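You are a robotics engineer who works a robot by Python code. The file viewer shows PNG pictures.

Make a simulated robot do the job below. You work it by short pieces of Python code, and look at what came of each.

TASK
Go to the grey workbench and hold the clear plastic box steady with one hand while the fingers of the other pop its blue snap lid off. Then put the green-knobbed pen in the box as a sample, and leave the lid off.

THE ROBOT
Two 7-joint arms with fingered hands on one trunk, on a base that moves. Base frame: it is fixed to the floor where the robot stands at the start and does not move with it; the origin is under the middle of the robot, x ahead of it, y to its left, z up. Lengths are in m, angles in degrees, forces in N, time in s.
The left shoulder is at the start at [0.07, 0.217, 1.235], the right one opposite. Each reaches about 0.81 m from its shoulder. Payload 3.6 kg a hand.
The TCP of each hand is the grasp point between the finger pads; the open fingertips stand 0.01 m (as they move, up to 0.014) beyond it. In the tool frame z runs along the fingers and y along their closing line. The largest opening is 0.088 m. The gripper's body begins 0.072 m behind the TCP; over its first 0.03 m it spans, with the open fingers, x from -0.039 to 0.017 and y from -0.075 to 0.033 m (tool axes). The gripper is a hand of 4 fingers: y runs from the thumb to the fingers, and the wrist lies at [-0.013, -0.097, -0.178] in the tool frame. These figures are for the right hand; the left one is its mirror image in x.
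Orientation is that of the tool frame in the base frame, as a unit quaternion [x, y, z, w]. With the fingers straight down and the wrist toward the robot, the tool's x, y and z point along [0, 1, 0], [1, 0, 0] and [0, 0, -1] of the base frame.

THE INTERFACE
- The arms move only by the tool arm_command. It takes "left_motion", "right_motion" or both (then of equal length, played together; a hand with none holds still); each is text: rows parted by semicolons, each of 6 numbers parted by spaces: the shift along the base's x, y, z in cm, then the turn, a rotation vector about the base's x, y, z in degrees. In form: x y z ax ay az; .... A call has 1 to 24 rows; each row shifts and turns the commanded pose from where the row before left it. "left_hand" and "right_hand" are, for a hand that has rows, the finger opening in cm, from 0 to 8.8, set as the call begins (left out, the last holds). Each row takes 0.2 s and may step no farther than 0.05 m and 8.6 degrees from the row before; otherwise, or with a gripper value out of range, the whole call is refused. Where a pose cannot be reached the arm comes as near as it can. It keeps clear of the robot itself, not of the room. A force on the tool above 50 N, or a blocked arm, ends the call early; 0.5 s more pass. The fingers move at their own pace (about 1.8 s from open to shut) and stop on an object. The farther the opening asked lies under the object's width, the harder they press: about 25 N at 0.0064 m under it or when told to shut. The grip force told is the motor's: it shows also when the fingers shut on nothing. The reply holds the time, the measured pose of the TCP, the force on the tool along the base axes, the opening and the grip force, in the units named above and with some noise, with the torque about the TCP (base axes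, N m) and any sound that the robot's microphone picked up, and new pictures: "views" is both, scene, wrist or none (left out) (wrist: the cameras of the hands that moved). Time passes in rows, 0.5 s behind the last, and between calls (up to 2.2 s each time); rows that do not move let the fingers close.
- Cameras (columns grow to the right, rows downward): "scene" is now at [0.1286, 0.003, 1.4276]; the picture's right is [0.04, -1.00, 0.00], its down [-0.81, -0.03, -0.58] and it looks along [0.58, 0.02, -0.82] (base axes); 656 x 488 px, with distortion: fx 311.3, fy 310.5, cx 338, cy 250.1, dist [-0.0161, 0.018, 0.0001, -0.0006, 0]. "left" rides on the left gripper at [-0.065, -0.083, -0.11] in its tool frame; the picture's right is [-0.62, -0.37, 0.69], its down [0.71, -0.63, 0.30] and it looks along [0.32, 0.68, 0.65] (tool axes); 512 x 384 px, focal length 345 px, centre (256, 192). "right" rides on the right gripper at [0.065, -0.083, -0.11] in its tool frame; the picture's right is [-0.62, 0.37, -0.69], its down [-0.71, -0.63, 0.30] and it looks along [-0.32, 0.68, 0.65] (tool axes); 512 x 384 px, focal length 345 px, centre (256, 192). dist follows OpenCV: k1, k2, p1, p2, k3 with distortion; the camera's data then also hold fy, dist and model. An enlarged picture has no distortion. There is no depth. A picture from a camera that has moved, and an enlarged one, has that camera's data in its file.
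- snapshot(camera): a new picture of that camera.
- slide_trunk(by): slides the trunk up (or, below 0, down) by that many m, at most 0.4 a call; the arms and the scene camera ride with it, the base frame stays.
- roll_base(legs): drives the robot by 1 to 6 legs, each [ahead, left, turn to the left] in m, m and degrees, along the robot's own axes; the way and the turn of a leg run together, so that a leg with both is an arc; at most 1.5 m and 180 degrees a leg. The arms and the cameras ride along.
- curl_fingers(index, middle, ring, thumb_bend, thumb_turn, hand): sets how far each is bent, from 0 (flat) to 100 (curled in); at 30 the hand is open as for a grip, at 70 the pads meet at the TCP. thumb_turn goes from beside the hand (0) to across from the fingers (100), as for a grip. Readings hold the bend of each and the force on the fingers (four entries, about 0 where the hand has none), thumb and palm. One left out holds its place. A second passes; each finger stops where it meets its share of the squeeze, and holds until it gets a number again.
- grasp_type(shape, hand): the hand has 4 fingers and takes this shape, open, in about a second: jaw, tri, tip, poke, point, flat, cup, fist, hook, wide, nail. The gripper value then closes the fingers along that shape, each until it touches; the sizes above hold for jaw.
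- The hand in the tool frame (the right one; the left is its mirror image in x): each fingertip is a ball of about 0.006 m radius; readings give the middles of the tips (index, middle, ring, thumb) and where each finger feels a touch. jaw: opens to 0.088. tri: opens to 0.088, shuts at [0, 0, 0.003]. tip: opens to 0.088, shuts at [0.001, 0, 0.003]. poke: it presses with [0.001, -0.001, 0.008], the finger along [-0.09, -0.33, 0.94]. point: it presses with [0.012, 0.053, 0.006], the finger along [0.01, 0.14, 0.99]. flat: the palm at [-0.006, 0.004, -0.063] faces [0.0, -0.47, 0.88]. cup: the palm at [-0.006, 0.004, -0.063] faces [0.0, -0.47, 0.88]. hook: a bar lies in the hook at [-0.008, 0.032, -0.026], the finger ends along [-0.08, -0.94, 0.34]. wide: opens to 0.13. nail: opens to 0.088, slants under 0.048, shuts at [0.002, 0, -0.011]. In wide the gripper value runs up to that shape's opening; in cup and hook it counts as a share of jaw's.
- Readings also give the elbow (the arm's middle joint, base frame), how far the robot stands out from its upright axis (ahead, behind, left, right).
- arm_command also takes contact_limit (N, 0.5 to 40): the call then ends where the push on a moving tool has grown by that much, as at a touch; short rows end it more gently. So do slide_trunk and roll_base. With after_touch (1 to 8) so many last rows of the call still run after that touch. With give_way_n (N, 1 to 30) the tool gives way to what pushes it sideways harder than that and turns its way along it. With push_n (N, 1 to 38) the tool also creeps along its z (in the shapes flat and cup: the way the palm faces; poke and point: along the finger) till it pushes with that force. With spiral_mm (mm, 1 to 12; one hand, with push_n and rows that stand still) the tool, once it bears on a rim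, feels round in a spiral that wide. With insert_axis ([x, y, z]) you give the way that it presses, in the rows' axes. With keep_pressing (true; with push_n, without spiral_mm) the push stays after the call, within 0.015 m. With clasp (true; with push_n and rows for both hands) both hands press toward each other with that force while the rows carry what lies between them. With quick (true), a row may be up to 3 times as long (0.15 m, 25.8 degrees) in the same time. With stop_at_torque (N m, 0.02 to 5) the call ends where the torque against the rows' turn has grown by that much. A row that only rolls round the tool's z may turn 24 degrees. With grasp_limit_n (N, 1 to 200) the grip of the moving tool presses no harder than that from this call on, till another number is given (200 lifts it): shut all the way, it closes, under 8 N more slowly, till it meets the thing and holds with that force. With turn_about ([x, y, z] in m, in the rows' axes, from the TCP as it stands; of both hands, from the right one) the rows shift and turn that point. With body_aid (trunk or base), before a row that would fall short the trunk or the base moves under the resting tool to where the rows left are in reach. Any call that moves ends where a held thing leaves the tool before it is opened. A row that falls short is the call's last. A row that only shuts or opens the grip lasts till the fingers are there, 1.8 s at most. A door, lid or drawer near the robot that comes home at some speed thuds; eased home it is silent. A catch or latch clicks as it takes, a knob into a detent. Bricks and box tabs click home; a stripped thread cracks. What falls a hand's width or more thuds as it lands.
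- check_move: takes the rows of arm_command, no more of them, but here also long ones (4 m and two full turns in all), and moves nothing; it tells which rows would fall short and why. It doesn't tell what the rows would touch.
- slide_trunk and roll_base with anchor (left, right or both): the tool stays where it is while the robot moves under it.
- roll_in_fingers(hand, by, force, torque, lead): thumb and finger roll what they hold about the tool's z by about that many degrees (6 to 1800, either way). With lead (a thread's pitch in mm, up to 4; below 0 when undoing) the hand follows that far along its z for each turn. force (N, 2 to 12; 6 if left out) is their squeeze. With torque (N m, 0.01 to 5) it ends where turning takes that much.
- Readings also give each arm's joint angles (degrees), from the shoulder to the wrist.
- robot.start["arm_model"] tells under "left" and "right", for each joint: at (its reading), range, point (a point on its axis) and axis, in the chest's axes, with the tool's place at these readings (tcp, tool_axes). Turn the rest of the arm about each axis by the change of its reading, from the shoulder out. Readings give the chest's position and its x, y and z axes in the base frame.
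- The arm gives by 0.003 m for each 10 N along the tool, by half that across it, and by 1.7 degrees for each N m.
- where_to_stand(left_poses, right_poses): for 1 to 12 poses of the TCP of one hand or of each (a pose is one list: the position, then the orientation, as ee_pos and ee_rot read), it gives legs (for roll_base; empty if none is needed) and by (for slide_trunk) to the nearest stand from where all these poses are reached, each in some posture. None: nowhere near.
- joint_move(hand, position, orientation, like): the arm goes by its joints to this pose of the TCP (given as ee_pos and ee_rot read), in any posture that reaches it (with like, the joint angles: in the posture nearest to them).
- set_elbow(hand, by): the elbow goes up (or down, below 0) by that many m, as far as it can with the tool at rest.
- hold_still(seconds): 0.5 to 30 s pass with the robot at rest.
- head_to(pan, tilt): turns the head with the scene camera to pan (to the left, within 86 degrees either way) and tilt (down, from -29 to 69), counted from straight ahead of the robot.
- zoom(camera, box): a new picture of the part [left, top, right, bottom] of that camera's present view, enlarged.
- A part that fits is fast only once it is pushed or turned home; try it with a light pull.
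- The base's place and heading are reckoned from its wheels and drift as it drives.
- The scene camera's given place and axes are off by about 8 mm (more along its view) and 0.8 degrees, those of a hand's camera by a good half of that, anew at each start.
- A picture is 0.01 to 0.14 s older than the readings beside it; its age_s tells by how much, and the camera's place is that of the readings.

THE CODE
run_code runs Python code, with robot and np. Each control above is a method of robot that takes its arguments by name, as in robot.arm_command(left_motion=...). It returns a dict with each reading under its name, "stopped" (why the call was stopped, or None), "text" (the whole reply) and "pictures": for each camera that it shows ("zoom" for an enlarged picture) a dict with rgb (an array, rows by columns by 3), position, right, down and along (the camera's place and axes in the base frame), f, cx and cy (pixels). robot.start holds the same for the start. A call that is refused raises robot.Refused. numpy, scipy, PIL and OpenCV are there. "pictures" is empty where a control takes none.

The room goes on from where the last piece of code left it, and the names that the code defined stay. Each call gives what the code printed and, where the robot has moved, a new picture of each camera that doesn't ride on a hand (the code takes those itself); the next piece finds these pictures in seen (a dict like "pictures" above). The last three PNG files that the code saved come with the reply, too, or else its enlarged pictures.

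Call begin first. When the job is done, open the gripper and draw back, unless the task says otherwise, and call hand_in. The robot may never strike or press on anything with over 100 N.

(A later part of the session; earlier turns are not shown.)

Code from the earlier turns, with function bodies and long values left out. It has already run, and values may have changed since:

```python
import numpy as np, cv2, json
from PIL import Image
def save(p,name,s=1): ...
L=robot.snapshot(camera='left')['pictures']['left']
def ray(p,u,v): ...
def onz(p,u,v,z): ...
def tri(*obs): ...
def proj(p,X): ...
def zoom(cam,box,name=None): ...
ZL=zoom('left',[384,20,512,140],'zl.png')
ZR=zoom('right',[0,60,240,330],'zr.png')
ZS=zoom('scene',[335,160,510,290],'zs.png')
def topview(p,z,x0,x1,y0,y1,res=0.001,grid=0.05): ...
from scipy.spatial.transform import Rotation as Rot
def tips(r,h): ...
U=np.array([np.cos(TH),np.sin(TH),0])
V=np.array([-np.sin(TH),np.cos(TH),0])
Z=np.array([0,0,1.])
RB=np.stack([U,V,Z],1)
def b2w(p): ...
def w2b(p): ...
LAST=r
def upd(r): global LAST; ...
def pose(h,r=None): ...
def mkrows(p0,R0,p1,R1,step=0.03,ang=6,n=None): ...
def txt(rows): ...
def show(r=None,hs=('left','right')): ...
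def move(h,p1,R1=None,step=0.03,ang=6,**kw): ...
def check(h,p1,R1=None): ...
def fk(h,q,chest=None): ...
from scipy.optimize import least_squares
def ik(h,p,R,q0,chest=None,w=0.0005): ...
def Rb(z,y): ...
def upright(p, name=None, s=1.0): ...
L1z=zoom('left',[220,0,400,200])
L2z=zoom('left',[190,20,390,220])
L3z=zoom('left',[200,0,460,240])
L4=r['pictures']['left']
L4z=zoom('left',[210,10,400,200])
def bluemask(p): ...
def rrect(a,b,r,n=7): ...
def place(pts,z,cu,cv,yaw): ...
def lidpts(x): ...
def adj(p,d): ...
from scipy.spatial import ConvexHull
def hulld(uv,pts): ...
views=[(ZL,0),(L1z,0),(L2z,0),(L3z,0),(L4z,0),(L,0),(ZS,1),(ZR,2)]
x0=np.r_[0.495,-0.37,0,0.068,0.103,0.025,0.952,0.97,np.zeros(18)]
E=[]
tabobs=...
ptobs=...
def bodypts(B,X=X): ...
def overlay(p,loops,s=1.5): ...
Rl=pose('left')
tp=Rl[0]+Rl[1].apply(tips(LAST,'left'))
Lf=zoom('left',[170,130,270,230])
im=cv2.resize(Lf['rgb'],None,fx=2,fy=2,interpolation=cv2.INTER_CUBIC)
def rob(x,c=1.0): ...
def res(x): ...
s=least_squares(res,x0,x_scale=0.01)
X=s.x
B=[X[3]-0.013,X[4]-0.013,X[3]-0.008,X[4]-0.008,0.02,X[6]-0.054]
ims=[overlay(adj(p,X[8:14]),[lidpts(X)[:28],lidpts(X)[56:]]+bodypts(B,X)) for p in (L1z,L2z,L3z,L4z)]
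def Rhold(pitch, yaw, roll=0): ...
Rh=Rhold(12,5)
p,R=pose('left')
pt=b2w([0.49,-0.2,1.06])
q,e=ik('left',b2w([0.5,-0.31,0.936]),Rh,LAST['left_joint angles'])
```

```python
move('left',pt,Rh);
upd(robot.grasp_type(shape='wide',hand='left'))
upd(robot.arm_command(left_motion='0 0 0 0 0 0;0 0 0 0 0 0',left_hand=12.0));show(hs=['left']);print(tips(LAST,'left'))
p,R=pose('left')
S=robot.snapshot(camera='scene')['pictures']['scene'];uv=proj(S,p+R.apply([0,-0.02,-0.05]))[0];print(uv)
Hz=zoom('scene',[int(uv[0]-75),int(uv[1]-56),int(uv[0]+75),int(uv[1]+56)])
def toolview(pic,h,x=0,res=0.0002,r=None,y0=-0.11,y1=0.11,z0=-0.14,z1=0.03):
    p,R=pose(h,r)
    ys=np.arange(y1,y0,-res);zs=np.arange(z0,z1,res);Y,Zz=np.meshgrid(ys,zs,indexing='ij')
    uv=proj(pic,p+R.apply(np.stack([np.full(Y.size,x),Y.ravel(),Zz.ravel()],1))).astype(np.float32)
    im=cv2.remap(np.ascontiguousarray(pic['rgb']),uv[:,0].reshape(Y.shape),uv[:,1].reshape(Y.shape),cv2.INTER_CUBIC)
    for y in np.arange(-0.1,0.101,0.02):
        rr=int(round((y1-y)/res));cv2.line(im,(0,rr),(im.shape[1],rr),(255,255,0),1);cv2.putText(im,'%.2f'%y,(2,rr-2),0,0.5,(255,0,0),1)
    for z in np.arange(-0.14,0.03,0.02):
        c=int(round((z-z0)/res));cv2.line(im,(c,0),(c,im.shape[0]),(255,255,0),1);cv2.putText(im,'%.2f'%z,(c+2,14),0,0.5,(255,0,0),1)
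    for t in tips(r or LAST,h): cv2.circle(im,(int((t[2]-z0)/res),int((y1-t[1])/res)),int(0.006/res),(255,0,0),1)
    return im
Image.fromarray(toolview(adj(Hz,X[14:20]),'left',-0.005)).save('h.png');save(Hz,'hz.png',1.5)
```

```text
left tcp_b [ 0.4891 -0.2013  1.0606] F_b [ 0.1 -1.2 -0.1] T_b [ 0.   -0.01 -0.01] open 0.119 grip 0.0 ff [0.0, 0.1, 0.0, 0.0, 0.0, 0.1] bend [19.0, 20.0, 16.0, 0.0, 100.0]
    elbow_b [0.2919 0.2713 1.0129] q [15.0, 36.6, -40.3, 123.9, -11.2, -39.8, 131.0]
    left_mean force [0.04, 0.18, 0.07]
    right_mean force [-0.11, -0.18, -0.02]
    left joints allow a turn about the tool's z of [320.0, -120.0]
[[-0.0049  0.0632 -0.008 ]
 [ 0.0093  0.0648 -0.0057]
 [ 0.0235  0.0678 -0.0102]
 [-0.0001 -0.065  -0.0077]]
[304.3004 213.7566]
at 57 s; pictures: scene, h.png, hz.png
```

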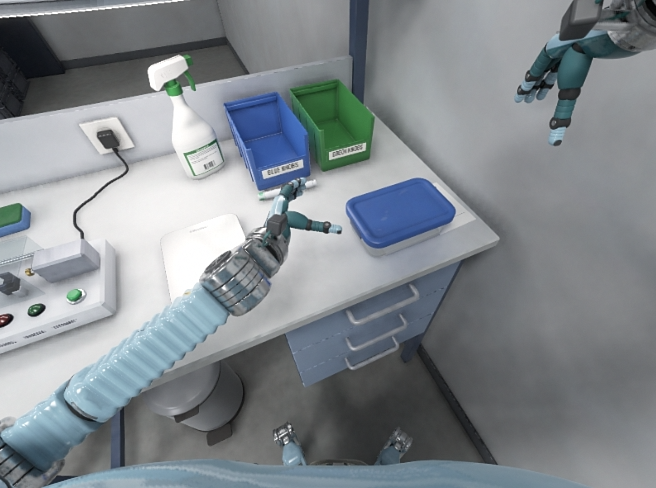

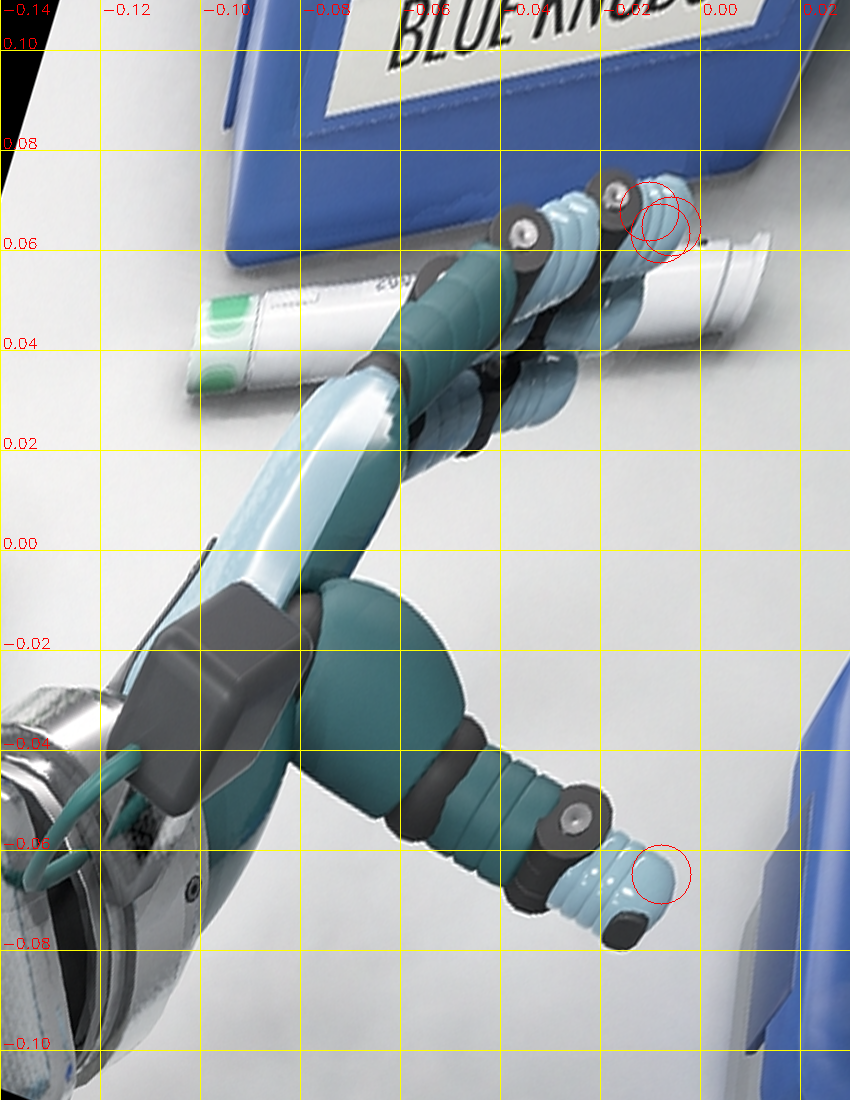

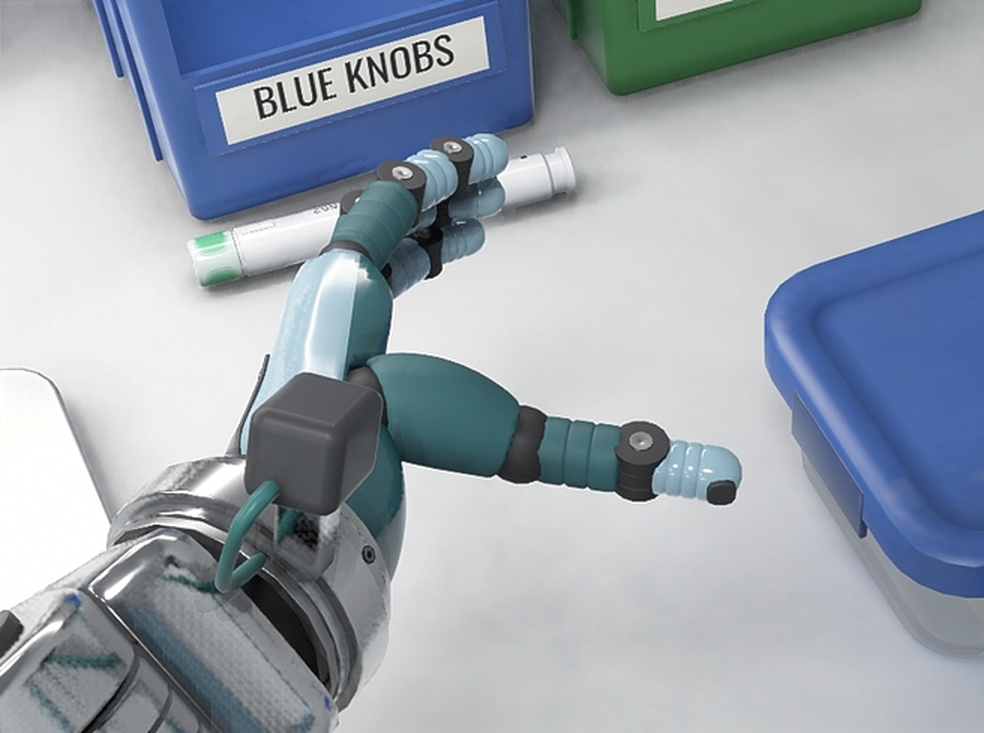

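```python
def tipsb(h,r=None):
    r=r or LAST;p,R=pose(h,r);return w2b(p+R.apply(tips(r,h)))
def arm(h): return w2b(fk(h,LAST[h+'_joint angles'])[2])
Rh=Rhold(15,3)
upd(robot.arm_command(left_motion='0 0 0 0 0 0;0 0 0 0 0 0',left_hand=13.0))
move('left',b2w([0.498,-0.235,0.98]),Rh);show(hs=['left']);print(arm('left')[3:])
upd(robot.set_elbow(hand='left',by=0.04));print(arm('left')[3:])
move('left',b2w([0.498,-0.235,0.95]),Rh,step=0.01,contact_limit=4);show(hs=['left']);print(tipsb('left'),arm('left')[3:])
r=move('left',b2w([0.498,-0.235,0.92]),Rh,step=0.0015,contact_limit=3);show(hs=['left']);print(tipsb('left'),arm('left')[3:]);print(r['text'])
```

```text
left tcp_b [ 0.4985 -0.2345  0.9787] F_b [-0.2 -0.2  0.1] T_b [0.   0.   0.02] open 0.1301 grip 0.1 ff [0.1, 0.0, 0.0, 0.0, 0.0, 0.0] bend [13.0, 15.0, 12.0, 0.0, 100.0]
    elbow_b [0.2739 0.2387 0.9925] q [14.0, 28.1, -43.5, 108.2, -19.4, -30.0, 131.7]
    left joints allow a turn about the tool's z of [320.0, -140.0]
[[ 0.2752  0.2364  0.9941]
 [ 0.3226  0.1408  0.983 ]
 [ 0.3914 -0.0655  1.0127]
 [ 0.427  -0.1059  1.0015]]
[[ 0.3255  0.2507  1.0323]
 [ 0.3597  0.1512  1.0116]
 [ 0.3914 -0.066   1.0137]
 [ 0.427  -0.1064  1.0026]]
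left tcp_b [ 0.4979 -0.2341  0.9495] F_b [-0.2  0.3 -0.6] T_b [ 0.02 -0.01  0.  ] open 0.1301 grip 0.0 ff [0.1, 0.1, 0.1, 0.0, 0.0, 0.0] bend [13.0, 15.0, 12.0, 0.0, 100.0]
    elbow_b [0.2993 0.2446 1.0092] q [19.6, 32.6, -53.0, 103.9, -30.6, -29.2, 149.4]
    left joints allow a turn about the tool's z of [20.0, -140.0]
[[ 0.5678 -0.2186  0.9577]
 [ 0.5683 -0.2176  0.9438]
 [ 0.5681 -0.2106  0.9299]
 [ 0.4262 -0.2255  0.9536]] [[ 0.298   0.2445  1.01  ]
 [ 0.339   0.1485  0.9854]
 [ 0.3918 -0.0645  0.9839]
 [ 0.427  -0.1052  0.9725]]
left tcp_b [ 0.4975 -0.2337  0.9205] F_b [ 0.  -0.9  1.5] T_b [ 0.08 -0.1   0.  ] open 0.1301 grip 0.1 ff [0.1, 0.0, 1.8, 0.0, 0.0, 0.0] bend [13.0, 15.0, 12.0, 0.0, 100.0]
    elbow_b [0.2748 0.2327 0.9932] q [14.4, 28.0, -48.5, 99.1, -36.2, -24.0, 148.8]
    left_touch [None, None, [0.0262, 0.072, -0.0125], None]
    left joints allow a turn about the tool's z of [10.0, -150.0]
[[ 0.5674 -0.2182  0.9289]
 [ 0.5678 -0.2173  0.915 ]
 [ 0.5688 -0.2103  0.9022]
 [ 0.4257 -0.225   0.9244]] [[ 0.2745  0.2346  0.9936]
 [ 0.3208  0.1424  0.9642]
 [ 0.3911 -0.0653  0.9558]
 [ 0.4264 -0.106   0.9447]]
clock: 66.1
left_ee_pos: [0.5496, -0.0054, 0.9205]
left_ee_rot: [0.412, 0.678, -0.315, 0.521]
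left_wrist_force: [0.4, -0.8, 1.5]
left_ft_torque: [0.12, -0.06, 0.0]
left_opening: 0.1301
left_grip_force: 0.1
left_shape: wide
left_bend: [13.0, 15.0, 12.0, 0.0, 100.0]
left_finger forces: [0.1, 0.0, 1.8, 0.0, 0.0, 0.0]
left_fingertips: [[-0.0049, 0.0706, -0.0136], [0.0088, 0.0711, -0.0109], [0.0229, 0.0724, -0.0143], [-0.0007, -0.0712, -0.013]]
left_touch: [-, -, [0.0262, 0.072, -0.0125], -]
left_joint angles: [14.4, 28.0, -48.5, 99.1, -36.2, -24.0, 148.8]
left_elbow: [0.153, 0.326, 0.9932]
right_ee_pos: [0.5098, -0.2519, 1.2277]
right_ee_rot: [0.707, 0.707, -0.001, 0.0]
right_wrist_force: [-0.2, -0.6, 0.3]
right_ft_torque: [-0.01, -0.01, -0.01]
right_opening: 0.0877
right_grip_force: 0.1
right_shape: jaw
right_bend: [30.0, 30.0, 30.0, 30.0, 97.0]
right_finger forces: [0.0, 0.1, 0.0, 0.0, 0.1, 0.1]
right_fingertips: [[0.0055, 0.0488, 0.0028], [-0.0091, 0.0505, 0.0027], [-0.0227, 0.0499, 0.0005], [-0.0005, -0.0498, 0.0006]]
right_joint angles: [68.2, 55.9, -32.9, 112.1, -115.9, 103.2, -142.5]
right_elbow: [0.2367, -0.4392, 1.1942]
left joints allow a turn about the tool's z of: [10.0, -150.0]
trunk travel left (down, up): [-0.725, 0.215]
robot x, y, heading: [0.0009, 0.0035, 0.2]
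stands out: [0.617, 0.322, 0.404, 0.516]
chest position: [-0.0002, -0.0004, 1.2357]
chest axes: [[1.0, 0.0, 0.0003], [0.0, 1.0, -0.0001], [-0.0003, 0.0001, 1.0]]
head pan, tilt: [-0.1, 52.1]
at 66 s; pictures: scene
```

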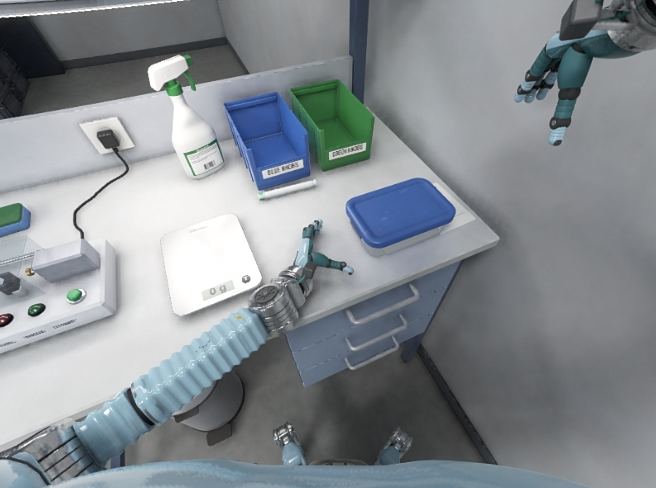

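```python
move('left',b2w([0.500,-0.235,0.9255]),Rh,step=0.003)
for v in (-0.26,-0.275,-0.285,-0.292):
    r=move('left',b2w([0.500,v,0.9255]),Rh,step=0.005,contact_limit=3)
    print(w2b(pose('left')[0]),r['left_finger forces'],r.get('left_touch'),r['stopped'])
    if max(r['left_finger forces'])>0.35 or r['stopped']: break
show(hs=['left']);print(tipsb('left'))
def cal(p,cam): 
    k={'left':0,'scene':1,'right':2}[cam];return adj(p,X[8+6*k:14+6*k])
def snap(cam): return robot.snapshot(camera=cam)['pictures'][cam]
def look(P,half=75,cam='scene'):
    S=snap(cam);uv=proj(cal(S,cam),P)[0];H,Wd=S['rgb'].shape[:2];hh=half*H/Wd
    x=int(np.clip(uv[0]-half,0,Wd-2*half));y=int(np.clip(uv[1]-hh,0,H-2*hh))
    return zoom(cam,[x,y,int(x+2*half),int(y+2*hh)])
Lw=snap('left');upright(Lw,'lw.png',1.7)
Sz=look(b2w([0.5,-0.33,0.93]),85);save(Sz,'sz.png',1.5)
```

```text
[ 0.4998 -0.2619  0.926 ] [0.0, 0.1, 0.0, 0.0, 0.1, 0.1] None None
[ 0.4993 -0.274   0.9258] [0.1, 0.1, 0.1, 0.1, 0.0, 0.0] None None
[ 0.5017 -0.2854  0.9242] [0.1, 0.0, 0.0, 0.0, 0.1, 0.0] None None
[ 0.499  -0.2917  0.9255] [0.0, 0.1, 0.0, 0.0, 0.1, 0.0] None None
left tcp_b [ 0.499  -0.2917  0.9255] F_b [ 0.1 -0.4  0.2] T_b [-0.02  0.03 -0.01] open 0.1301 grip 0.1 ff [0.0, 0.1, 0.0, 0.0, 0.1, 0.0] bend [13.0, 15.0, 12.0, 0.0, 100.0]
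    elbow_b [0.2813 0.1803 0.9881] q [19.5, 17.5, -50.2, 90.1, -36.0, -25.5, 145.4]
    left joints allow a turn about the tool's z of [10.0, -150.0]
[[ 0.5688 -0.276   0.9338]
 [ 0.5693 -0.275   0.9199]
 [ 0.5693 -0.2687  0.9074]
 [ 0.4272 -0.2832  0.9294]]
at 72 s; pictures: scene, lw.png, sz.png
```

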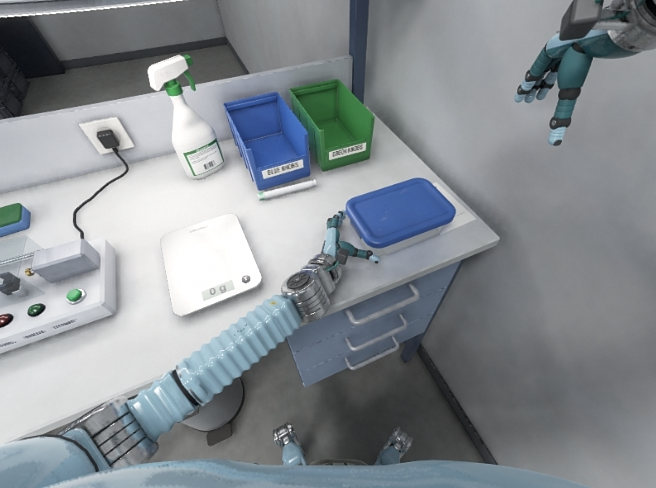

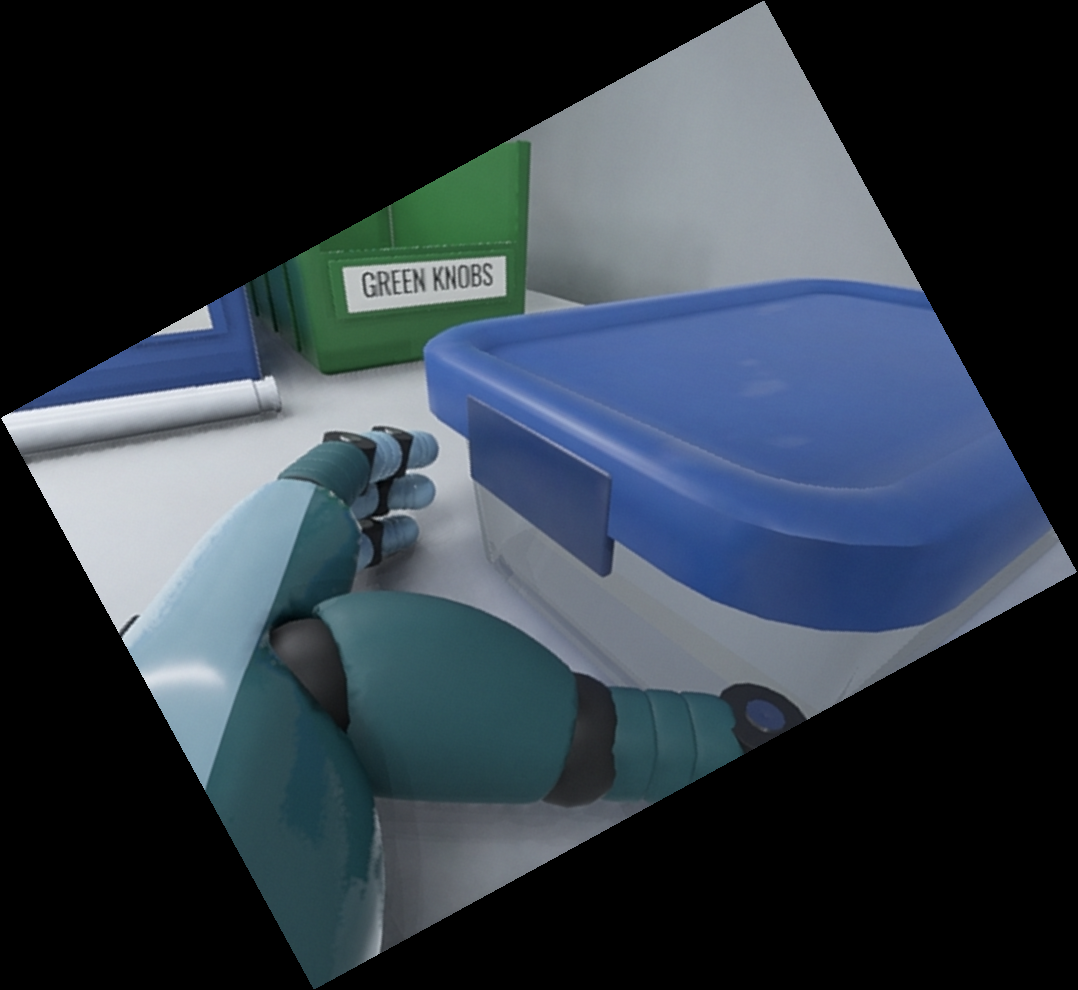

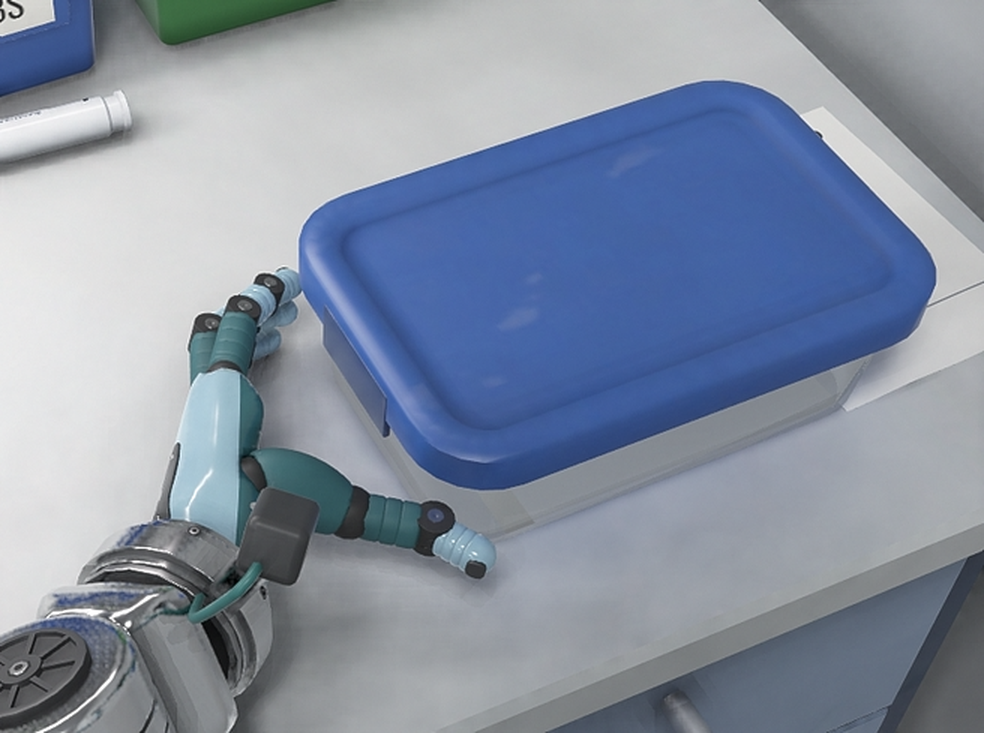

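```python
def step(h,d,rv=(0,0,0),n=1,**kw):
    row=np.r_[b2w(d)*100/n,b2w(rv)/n]
    return upd(robot.arm_command(**{h+'_motion':txt([row]*n)},**kw))
for i in range(12):
    r=step('left',[0,-0.003,0],n=2)
    print(w2b(pose('left')[0]),r['left_finger forces'],r.get('left_touch'),r['stopped'])
    if max(r['left_finger forces'])>0.25 or r['stopped'] or r.get('left_touch'): break
show(hs=['left']);print(tipsb('left'))
Lw=snap('left');upright(Lw,'lw.png',1.7)
Sz1=look(b2w([0.5,-0.33,0.93]),85);save(Sz1,'sz.png',1.5)
def lidfit(p,x=None,free=(0,1,2)):
    x=(X if x is None else x)[:8].copy();m=bluemask(p)
    c=max(cv2.findContours(m,cv2.RETR_EXTERNAL,cv2.CHAIN_APPROX_NONE)[0],key=len)[:,0].astype(float)[::5]
    pc=cal(p,'scene')
    def f(y):
        xx=x.copy();xx[list(free)]=y;return hulld(proj(pc,lidpts(xx)),c)
    s=least_squares(f,x[list(free)],loss='cauchy',x_scale=0.01);return s.x
print(lidfit(Sz),lidfit(Sz1))
```

```text
[ 0.4987 -0.2956  0.9253] [0.0, 0.0, 0.0, 0.0, 0.0, 0.0] None None
[ 0.5    -0.297   0.9257] [0.0, 0.0, 0.0, 0.0, 0.1, 0.1] None None
[ 0.4986 -0.3032  0.926 ] [0.0, 0.1, 0.0, 0.0, 0.0, 0.0] None None
[ 0.4989 -0.3039  0.9252] [0.0, 0.1, 0.0, 0.1, 0.0, 0.1] None None
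[ 0.4986 -0.3067  0.9251] [0.0, 0.0, 0.0, 0.1, 0.1, 0.1] None None
[ 0.4983 -0.3111  0.9255] [0.0, 0.1, 0.1, 0.1, 0.0, 0.0] None None
[ 0.4989 -0.3125  0.9257] [0.1, 0.0, 0.1, 0.0, 0.3, 0.0] None None
left tcp_b [ 0.4989 -0.3125  0.9257] F_b [ 0.6 -0.1 -0.5] T_b [0.   0.   0.03] open 0.1301 grip 0.0 ff [0.1, 0.0, 0.1, 0.0, 0.3, 0.0] bend [13.0, 15.0, 12.0, 0.0, 100.0]
    elbow_b [0.278  0.1596 0.9859] q [21.2, 13.4, -50.3, 85.9, -36.7, -25.4, 144.6]
    left joints allow a turn about the tool's z of [10.0, -150.0]
[[ 0.5687 -0.2968  0.934 ]
 [ 0.5692 -0.2958  0.92  ]
 [ 0.5692 -0.2895  0.9075]
 [ 0.4271 -0.3041  0.9297]]
[ 0.5015 -0.3771  0.0051] [ 0.5167 -0.3931  0.0026]
at 77 s; pictures: scene, lw.png, sz.png
```

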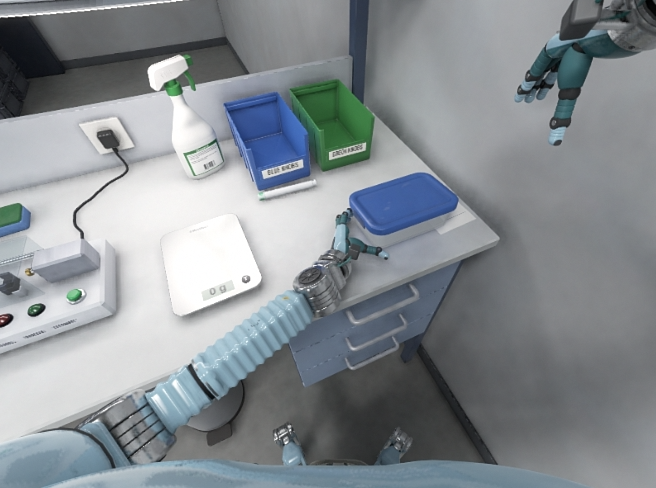

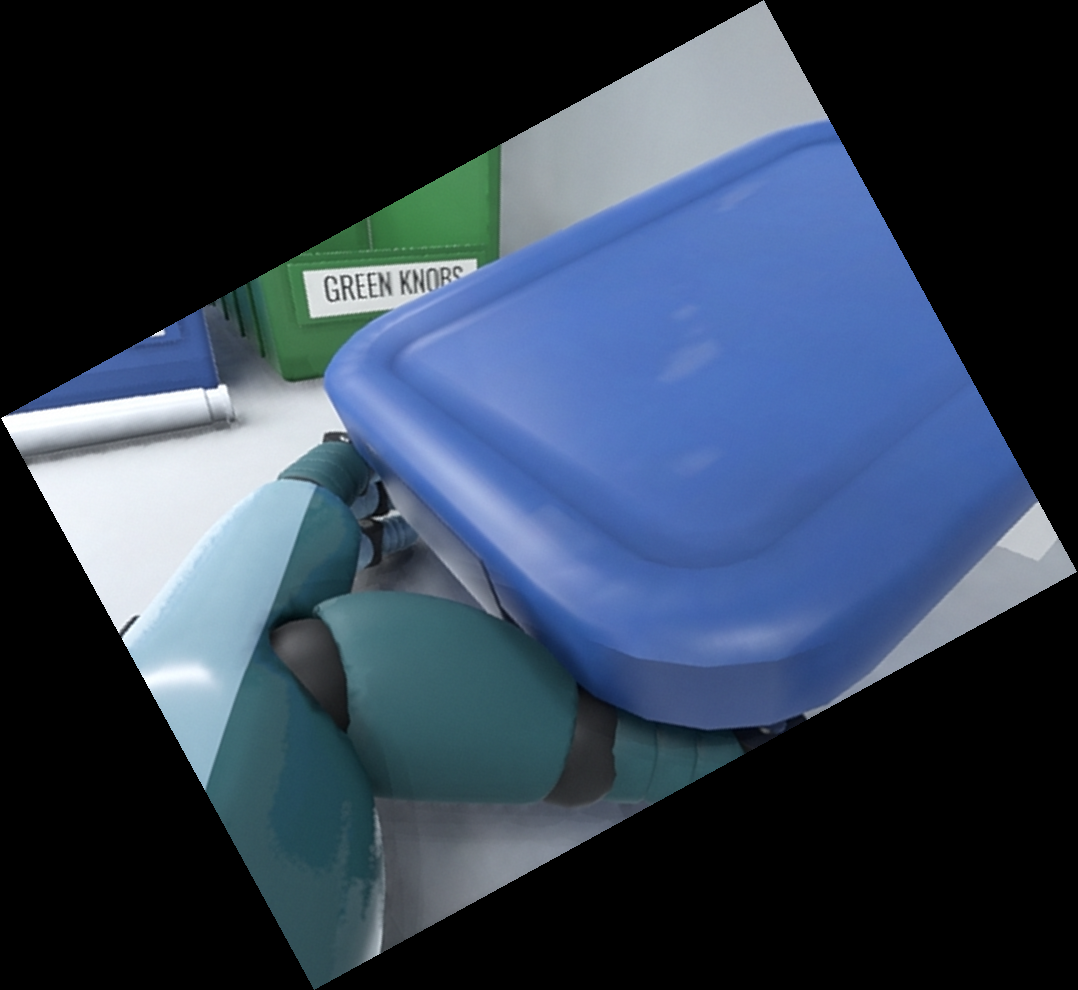

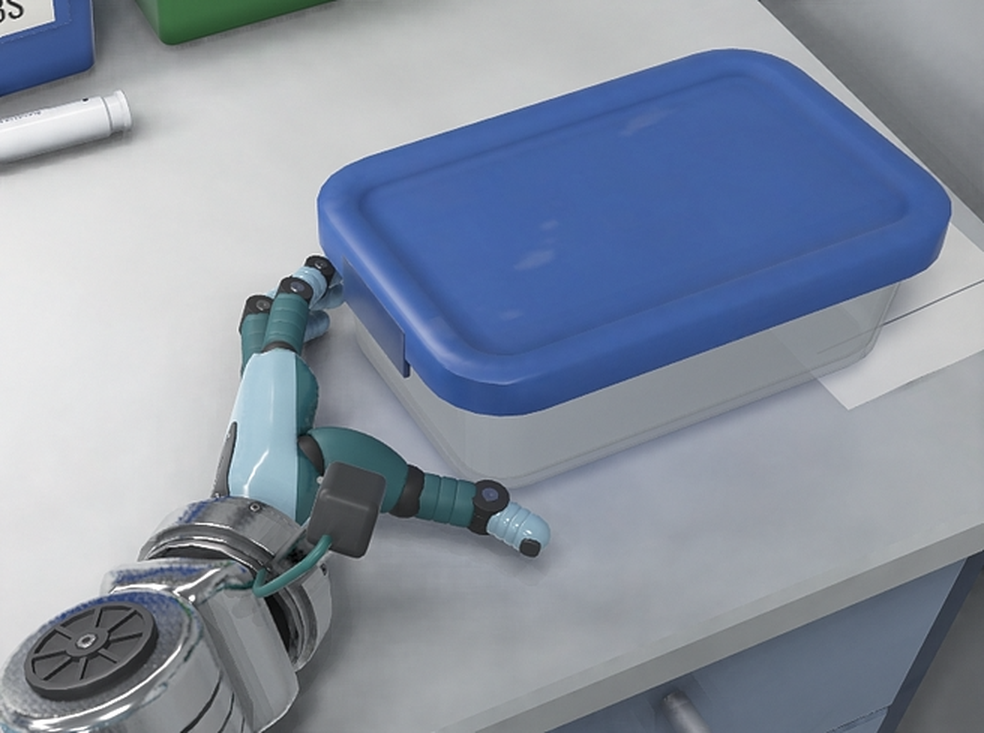

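```python
print(LAST['text'])
Lw_tilt=Lw
r=upd(robot.hold_still(seconds=0.5));print(r['text'][:900])
Lw=snap('left');upright(Lw,'lw.png',1.7)
Sz2=look(b2w([0.5,-0.33,0.93]),85);save(Sz2,'sz.png',1.5);print(lidfit(Sz2))
print({k:v for k,v in Lw_tilt.items() if k!='rgb'});print({k:v for k,v in Lw.items() if k!='rgb'})
```

```text
clock: 76.6
left_ee_pos: [0.5837, -0.0765, 0.9257]
left_ee_rot: [0.41, 0.679, -0.315, 0.522]
left_wrist_force: [0.6, 0.2, -0.5]
left_ft_torque: [0.0, 0.0, 0.03]
left_opening: 0.1301
left_grip_force: 0.0
left_shape: wide
left_bend: [13.0, 15.0, 12.0, 0.0, 100.0]
left_finger forces: [0.1, 0.0, 0.1, 0.0, 0.3, 0.0]
left_fingertips: [[-0.0049, 0.0706, -0.0136], [0.0088, 0.0711, -0.0109], [0.0225, 0.0715, -0.0138], [-0.0007, -0.0712, -0.013]]
left_joint angles: [21.2, 13.4, -50.3, 85.9, -36.7, -25.4, 144.6]
left_elbow: [0.1863, 0.2608, 0.9859]
right_ee_pos: [0.5101, -0.2521, 1.2275]
right_ee_rot: [0.707, 0.707, -0.001, 0.0]
right_wrist_force: [0.7, -0.3, 0.3]
right_ft_torque: [0.01, 0.03, -0.03]
right_opening: 0.0877
right_grip_force: 0.1
right_shape: jaw
right_bend: [30.0, 30.0, 30.0, 30.0, 97.0]
right_finger forces: [0.0, 0.0, 0.0, 0.0, 0.0, 0.0]
right_fingertips: [[0.0055, 0.0488, 0.0028], [-0.0091, 0.0505, 0.0027], [-0.0227, 0.0499, 0.0005], [-0.0005, -0.0498, 0.0006]]
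right_joint angles: [68.2, 55.9, -32.9, 112.0, -115.9, 103.2, -142.5]
right_elbow: [0.2367, -0.4392, 1.1942]
left joints allow a turn about the tool's z of: [10.0, -150.0]
trunk travel left (down, up): [-0.725, 0.215]
robot x, y, heading: [0.0009, 0.0035, 0.2]
stands out: [0.65, 0.322, 0.372, 0.517]
chest position: [0.0001, -0.0006, 1.2357]
chest axes: [[1.0, 0.0, 0.0], [0.0, 1.0, 0.0001], [0.0, -0.0001, 1.0]]
head pan, tilt: [-0.1, 52.1]
clock: 78.3
left_ee_pos: [0.5837, -0.0769, 0.9255]
left_ee_rot: [0.409, 0.679, -0.315, 0.522]
left_wrist_force: [0.7, 0.3, 0.7]
left_mean force: [-0.02, 0.41, 0.53]
left_ft_torque: [0.0, 0.03, 0.01]
left_opening: 0.1301
left_grip_force: 0.1
left_shape: wide
left_bend: [13.0, 15.0, 12.0, 0.0, 100.0]
left_finger forces: [0.0, 0.1, 0.0, 0.0, 0.1, 0.1]
left_fingertips: [[-0.0049, 0.0706, -0.0136], [0.0088, 0.0711, -0.0109], [0.0225, 0.0715, -0.0138], [-0.0007, -0.0712, -0.013]]
left_joint angles: [21.2, 13.3, -50.2, 85.8, -36.8, -25.3, 144.7]
left_elbow: [0.1854, 0.2594, 0.9838]
right_ee_pos: [0.51, -0.2522, 1.2276]
right_ee_rot: [0.707, 0.707, -0.001, 0.0]
right_wrist_force: [-0.1, 0.1, -0.1]
right_mean force: [-0.17, 0.17, -0.33]
right_ft_torque: [-0.02, 0.01, 0.0]
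right_opening: 0.0877
right_grip_force: 0.1
right_shape: jaw
right_bend: [30.0, 30.0, 30.0, 30.0, 97.0]
right_finger forces: [
[ 0.4919 -0.4083 -0.1557]
{'position': array([ 0.4674, -0.0378,  1.0165]), 'right': array([ 0.0616, -0.9049,  0.4211]), 'down': array([-0.5058, -0.392 , -0.7684]), 'along': array([ 0.8605, -0.1657, -0.4818]), 'f': 345.4, 'cx': 256.0, 'cy': 192.0, 'age_s': 0.04}
{'position': array([ 0.4673, -0.0381,  1.0163]), 'right': array([ 0.0615, -0.9049,  0.4211]), 'down': array([-0.5057, -0.392 , -0.7686]), 'along': array([ 0.8606, -0.1657, -0.4816]), 'f': 345.4, 'cx': 256.0, 'cy': 192.0, 'age_s': 0.042}
at 78 s; pictures: scene, lw.png, sz.png
```

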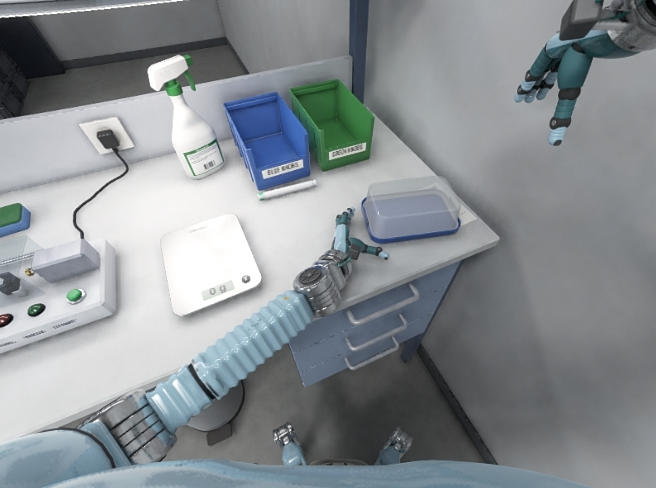

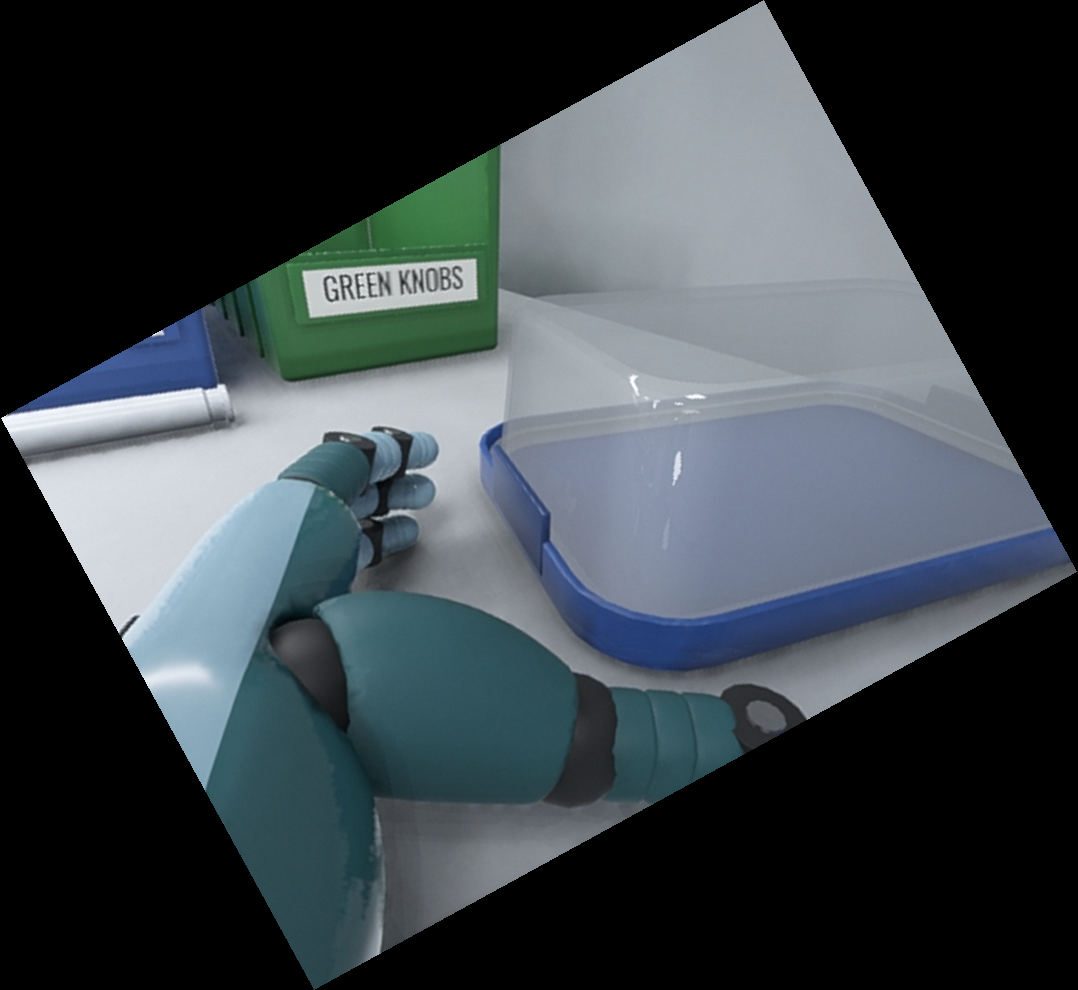

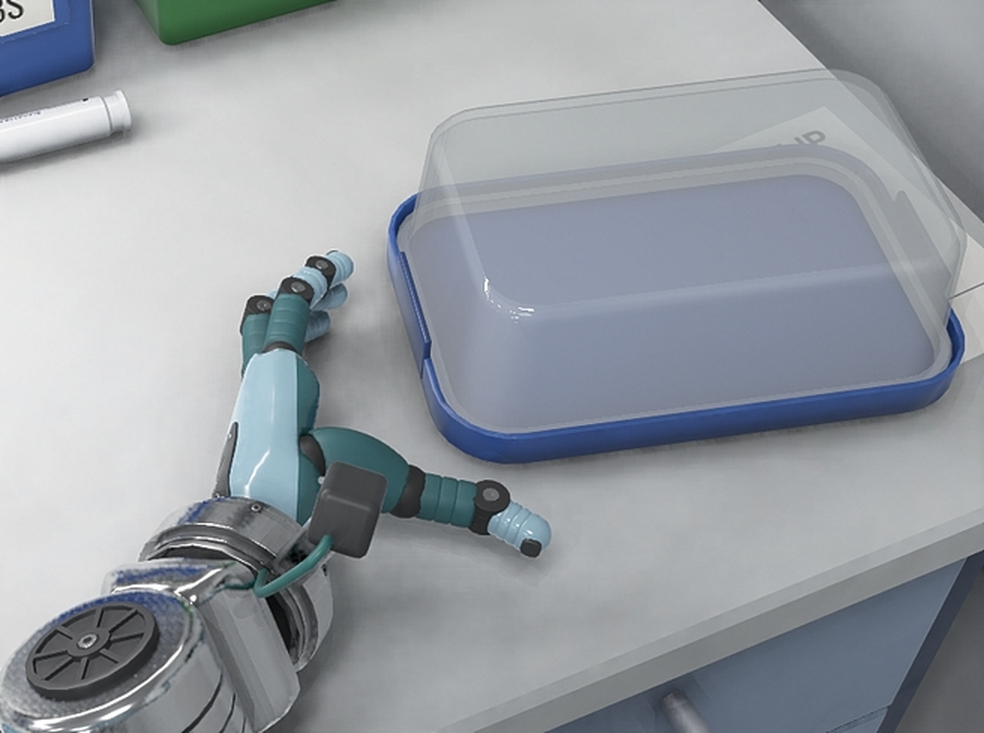

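```python
ims=[Sz2['rgb']]
for i in range(3):
    r=upd(robot.hold_still(seconds=0.5));print(r['clock'],r['left_finger forces'],r['left_mean force'],[k for k in r if 'sound' in k or 'mic' in k])
    ims.append(look(b2w([0.5,-0.33,0.93]),85)['rgb'])
    print(np.abs(ims[-1].astype(float)-ims[-2]).mean())
Image.fromarray(np.vstack([np.hstack(ims[:2]),np.hstack(ims[2:])])).save('o.png')
```

```text
78.9 [0.0, 0.0, 0.0, 0.0, 0.0, 0.0] [-0.28, -0.32, -0.15] []
1.234897417992585
79.4 [0.0, 0.0, 0.0, 0.0, 0.0, 0.0] [0.19, -0.23, 0.37] []
1.1066740652069098
79.9 [0.0, 0.1, 0.0, 0.1, 0.1, 0.0] [0.23, -0.49, -0.17] []
0.8983646316524515
at 80 s; pictures: scene, o.png
```

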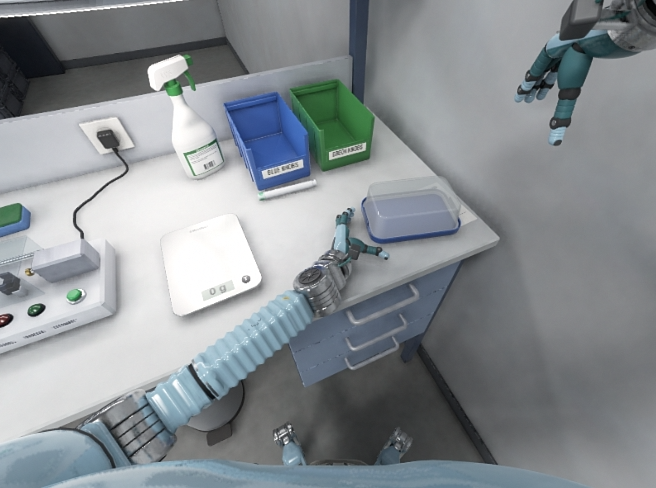

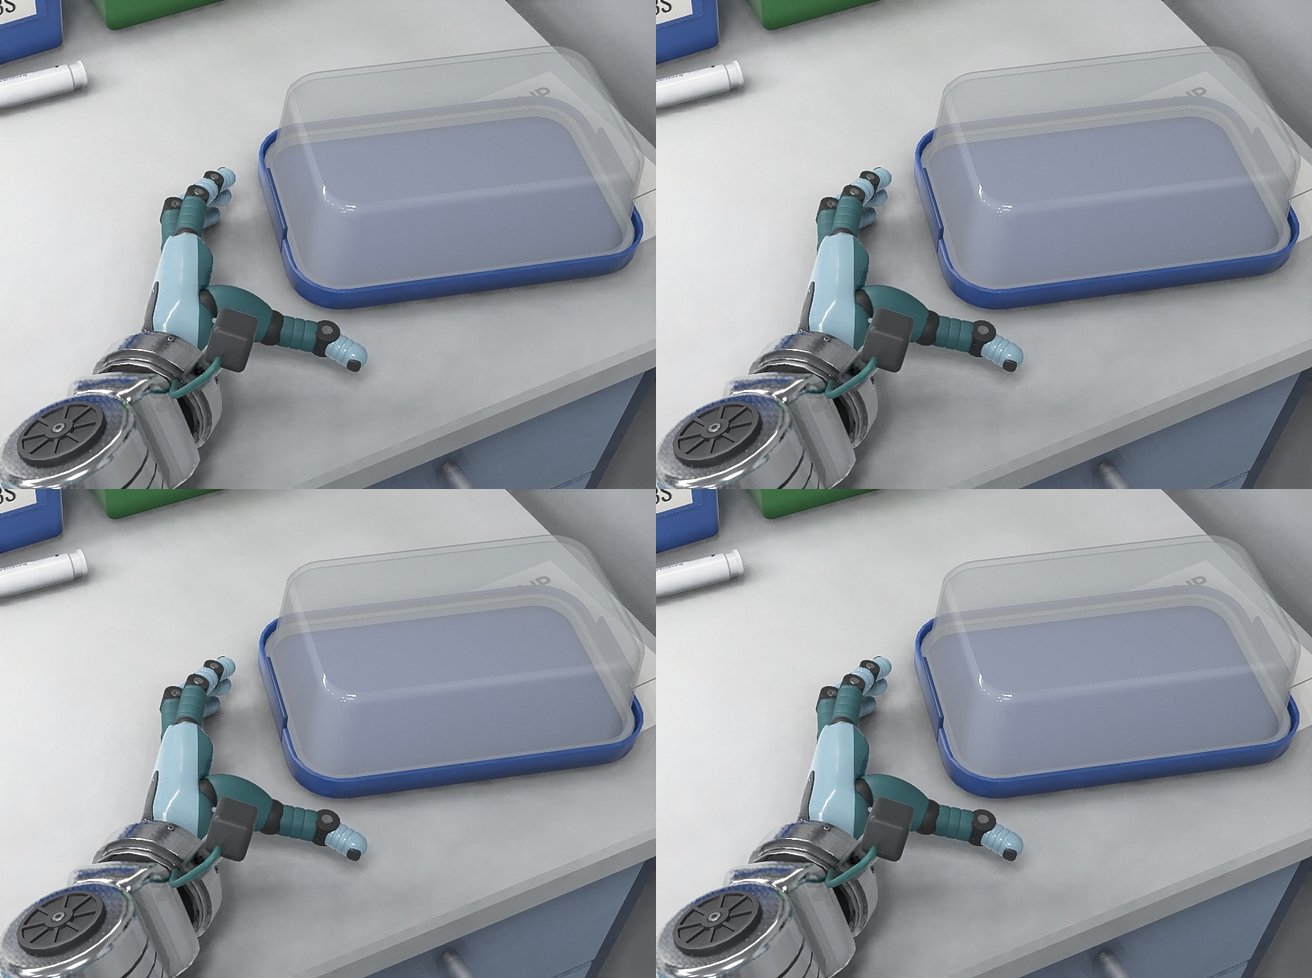

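```python
move('left',b2w([0.495,-0.22,0.94]),Rh,step=0.02);show(hs=['left'])
Si=look(b2w([0.51,-0.42,0.93]),75);save(Si,'si.png',1.5)
Li=snap('left');Ri=snap('right');Riz=zoom('right',[0,50,240,290]);Liz=Li
Image.fromarray(np.hstack([Li['rgb'],Riz['rgb']])).resize((1536,576),Image.LANCZOS).save('b.png')
```

```text
left tcp_b [ 0.495  -0.2216  0.9411] F_b [0.1 0.4 0.6] T_b [ 0.05 -0.02  0.01] open 0.1301 grip 0.0 ff [0.1, 0.1, 0.1, 0.0, 0.2, 0.1] bend [13.0, 15.0, 12.0, 0.0, 100.0]
    elbow_b [0.2758 0.2527 0.9952] q [13.4, 31.5, -47.6, 104.7, -31.5, -26.2, 145.9]
    left joints allow a turn about the tool's z of [20.0, -140.0]
at 81 s; pictures: scene, si.png, b.png
```

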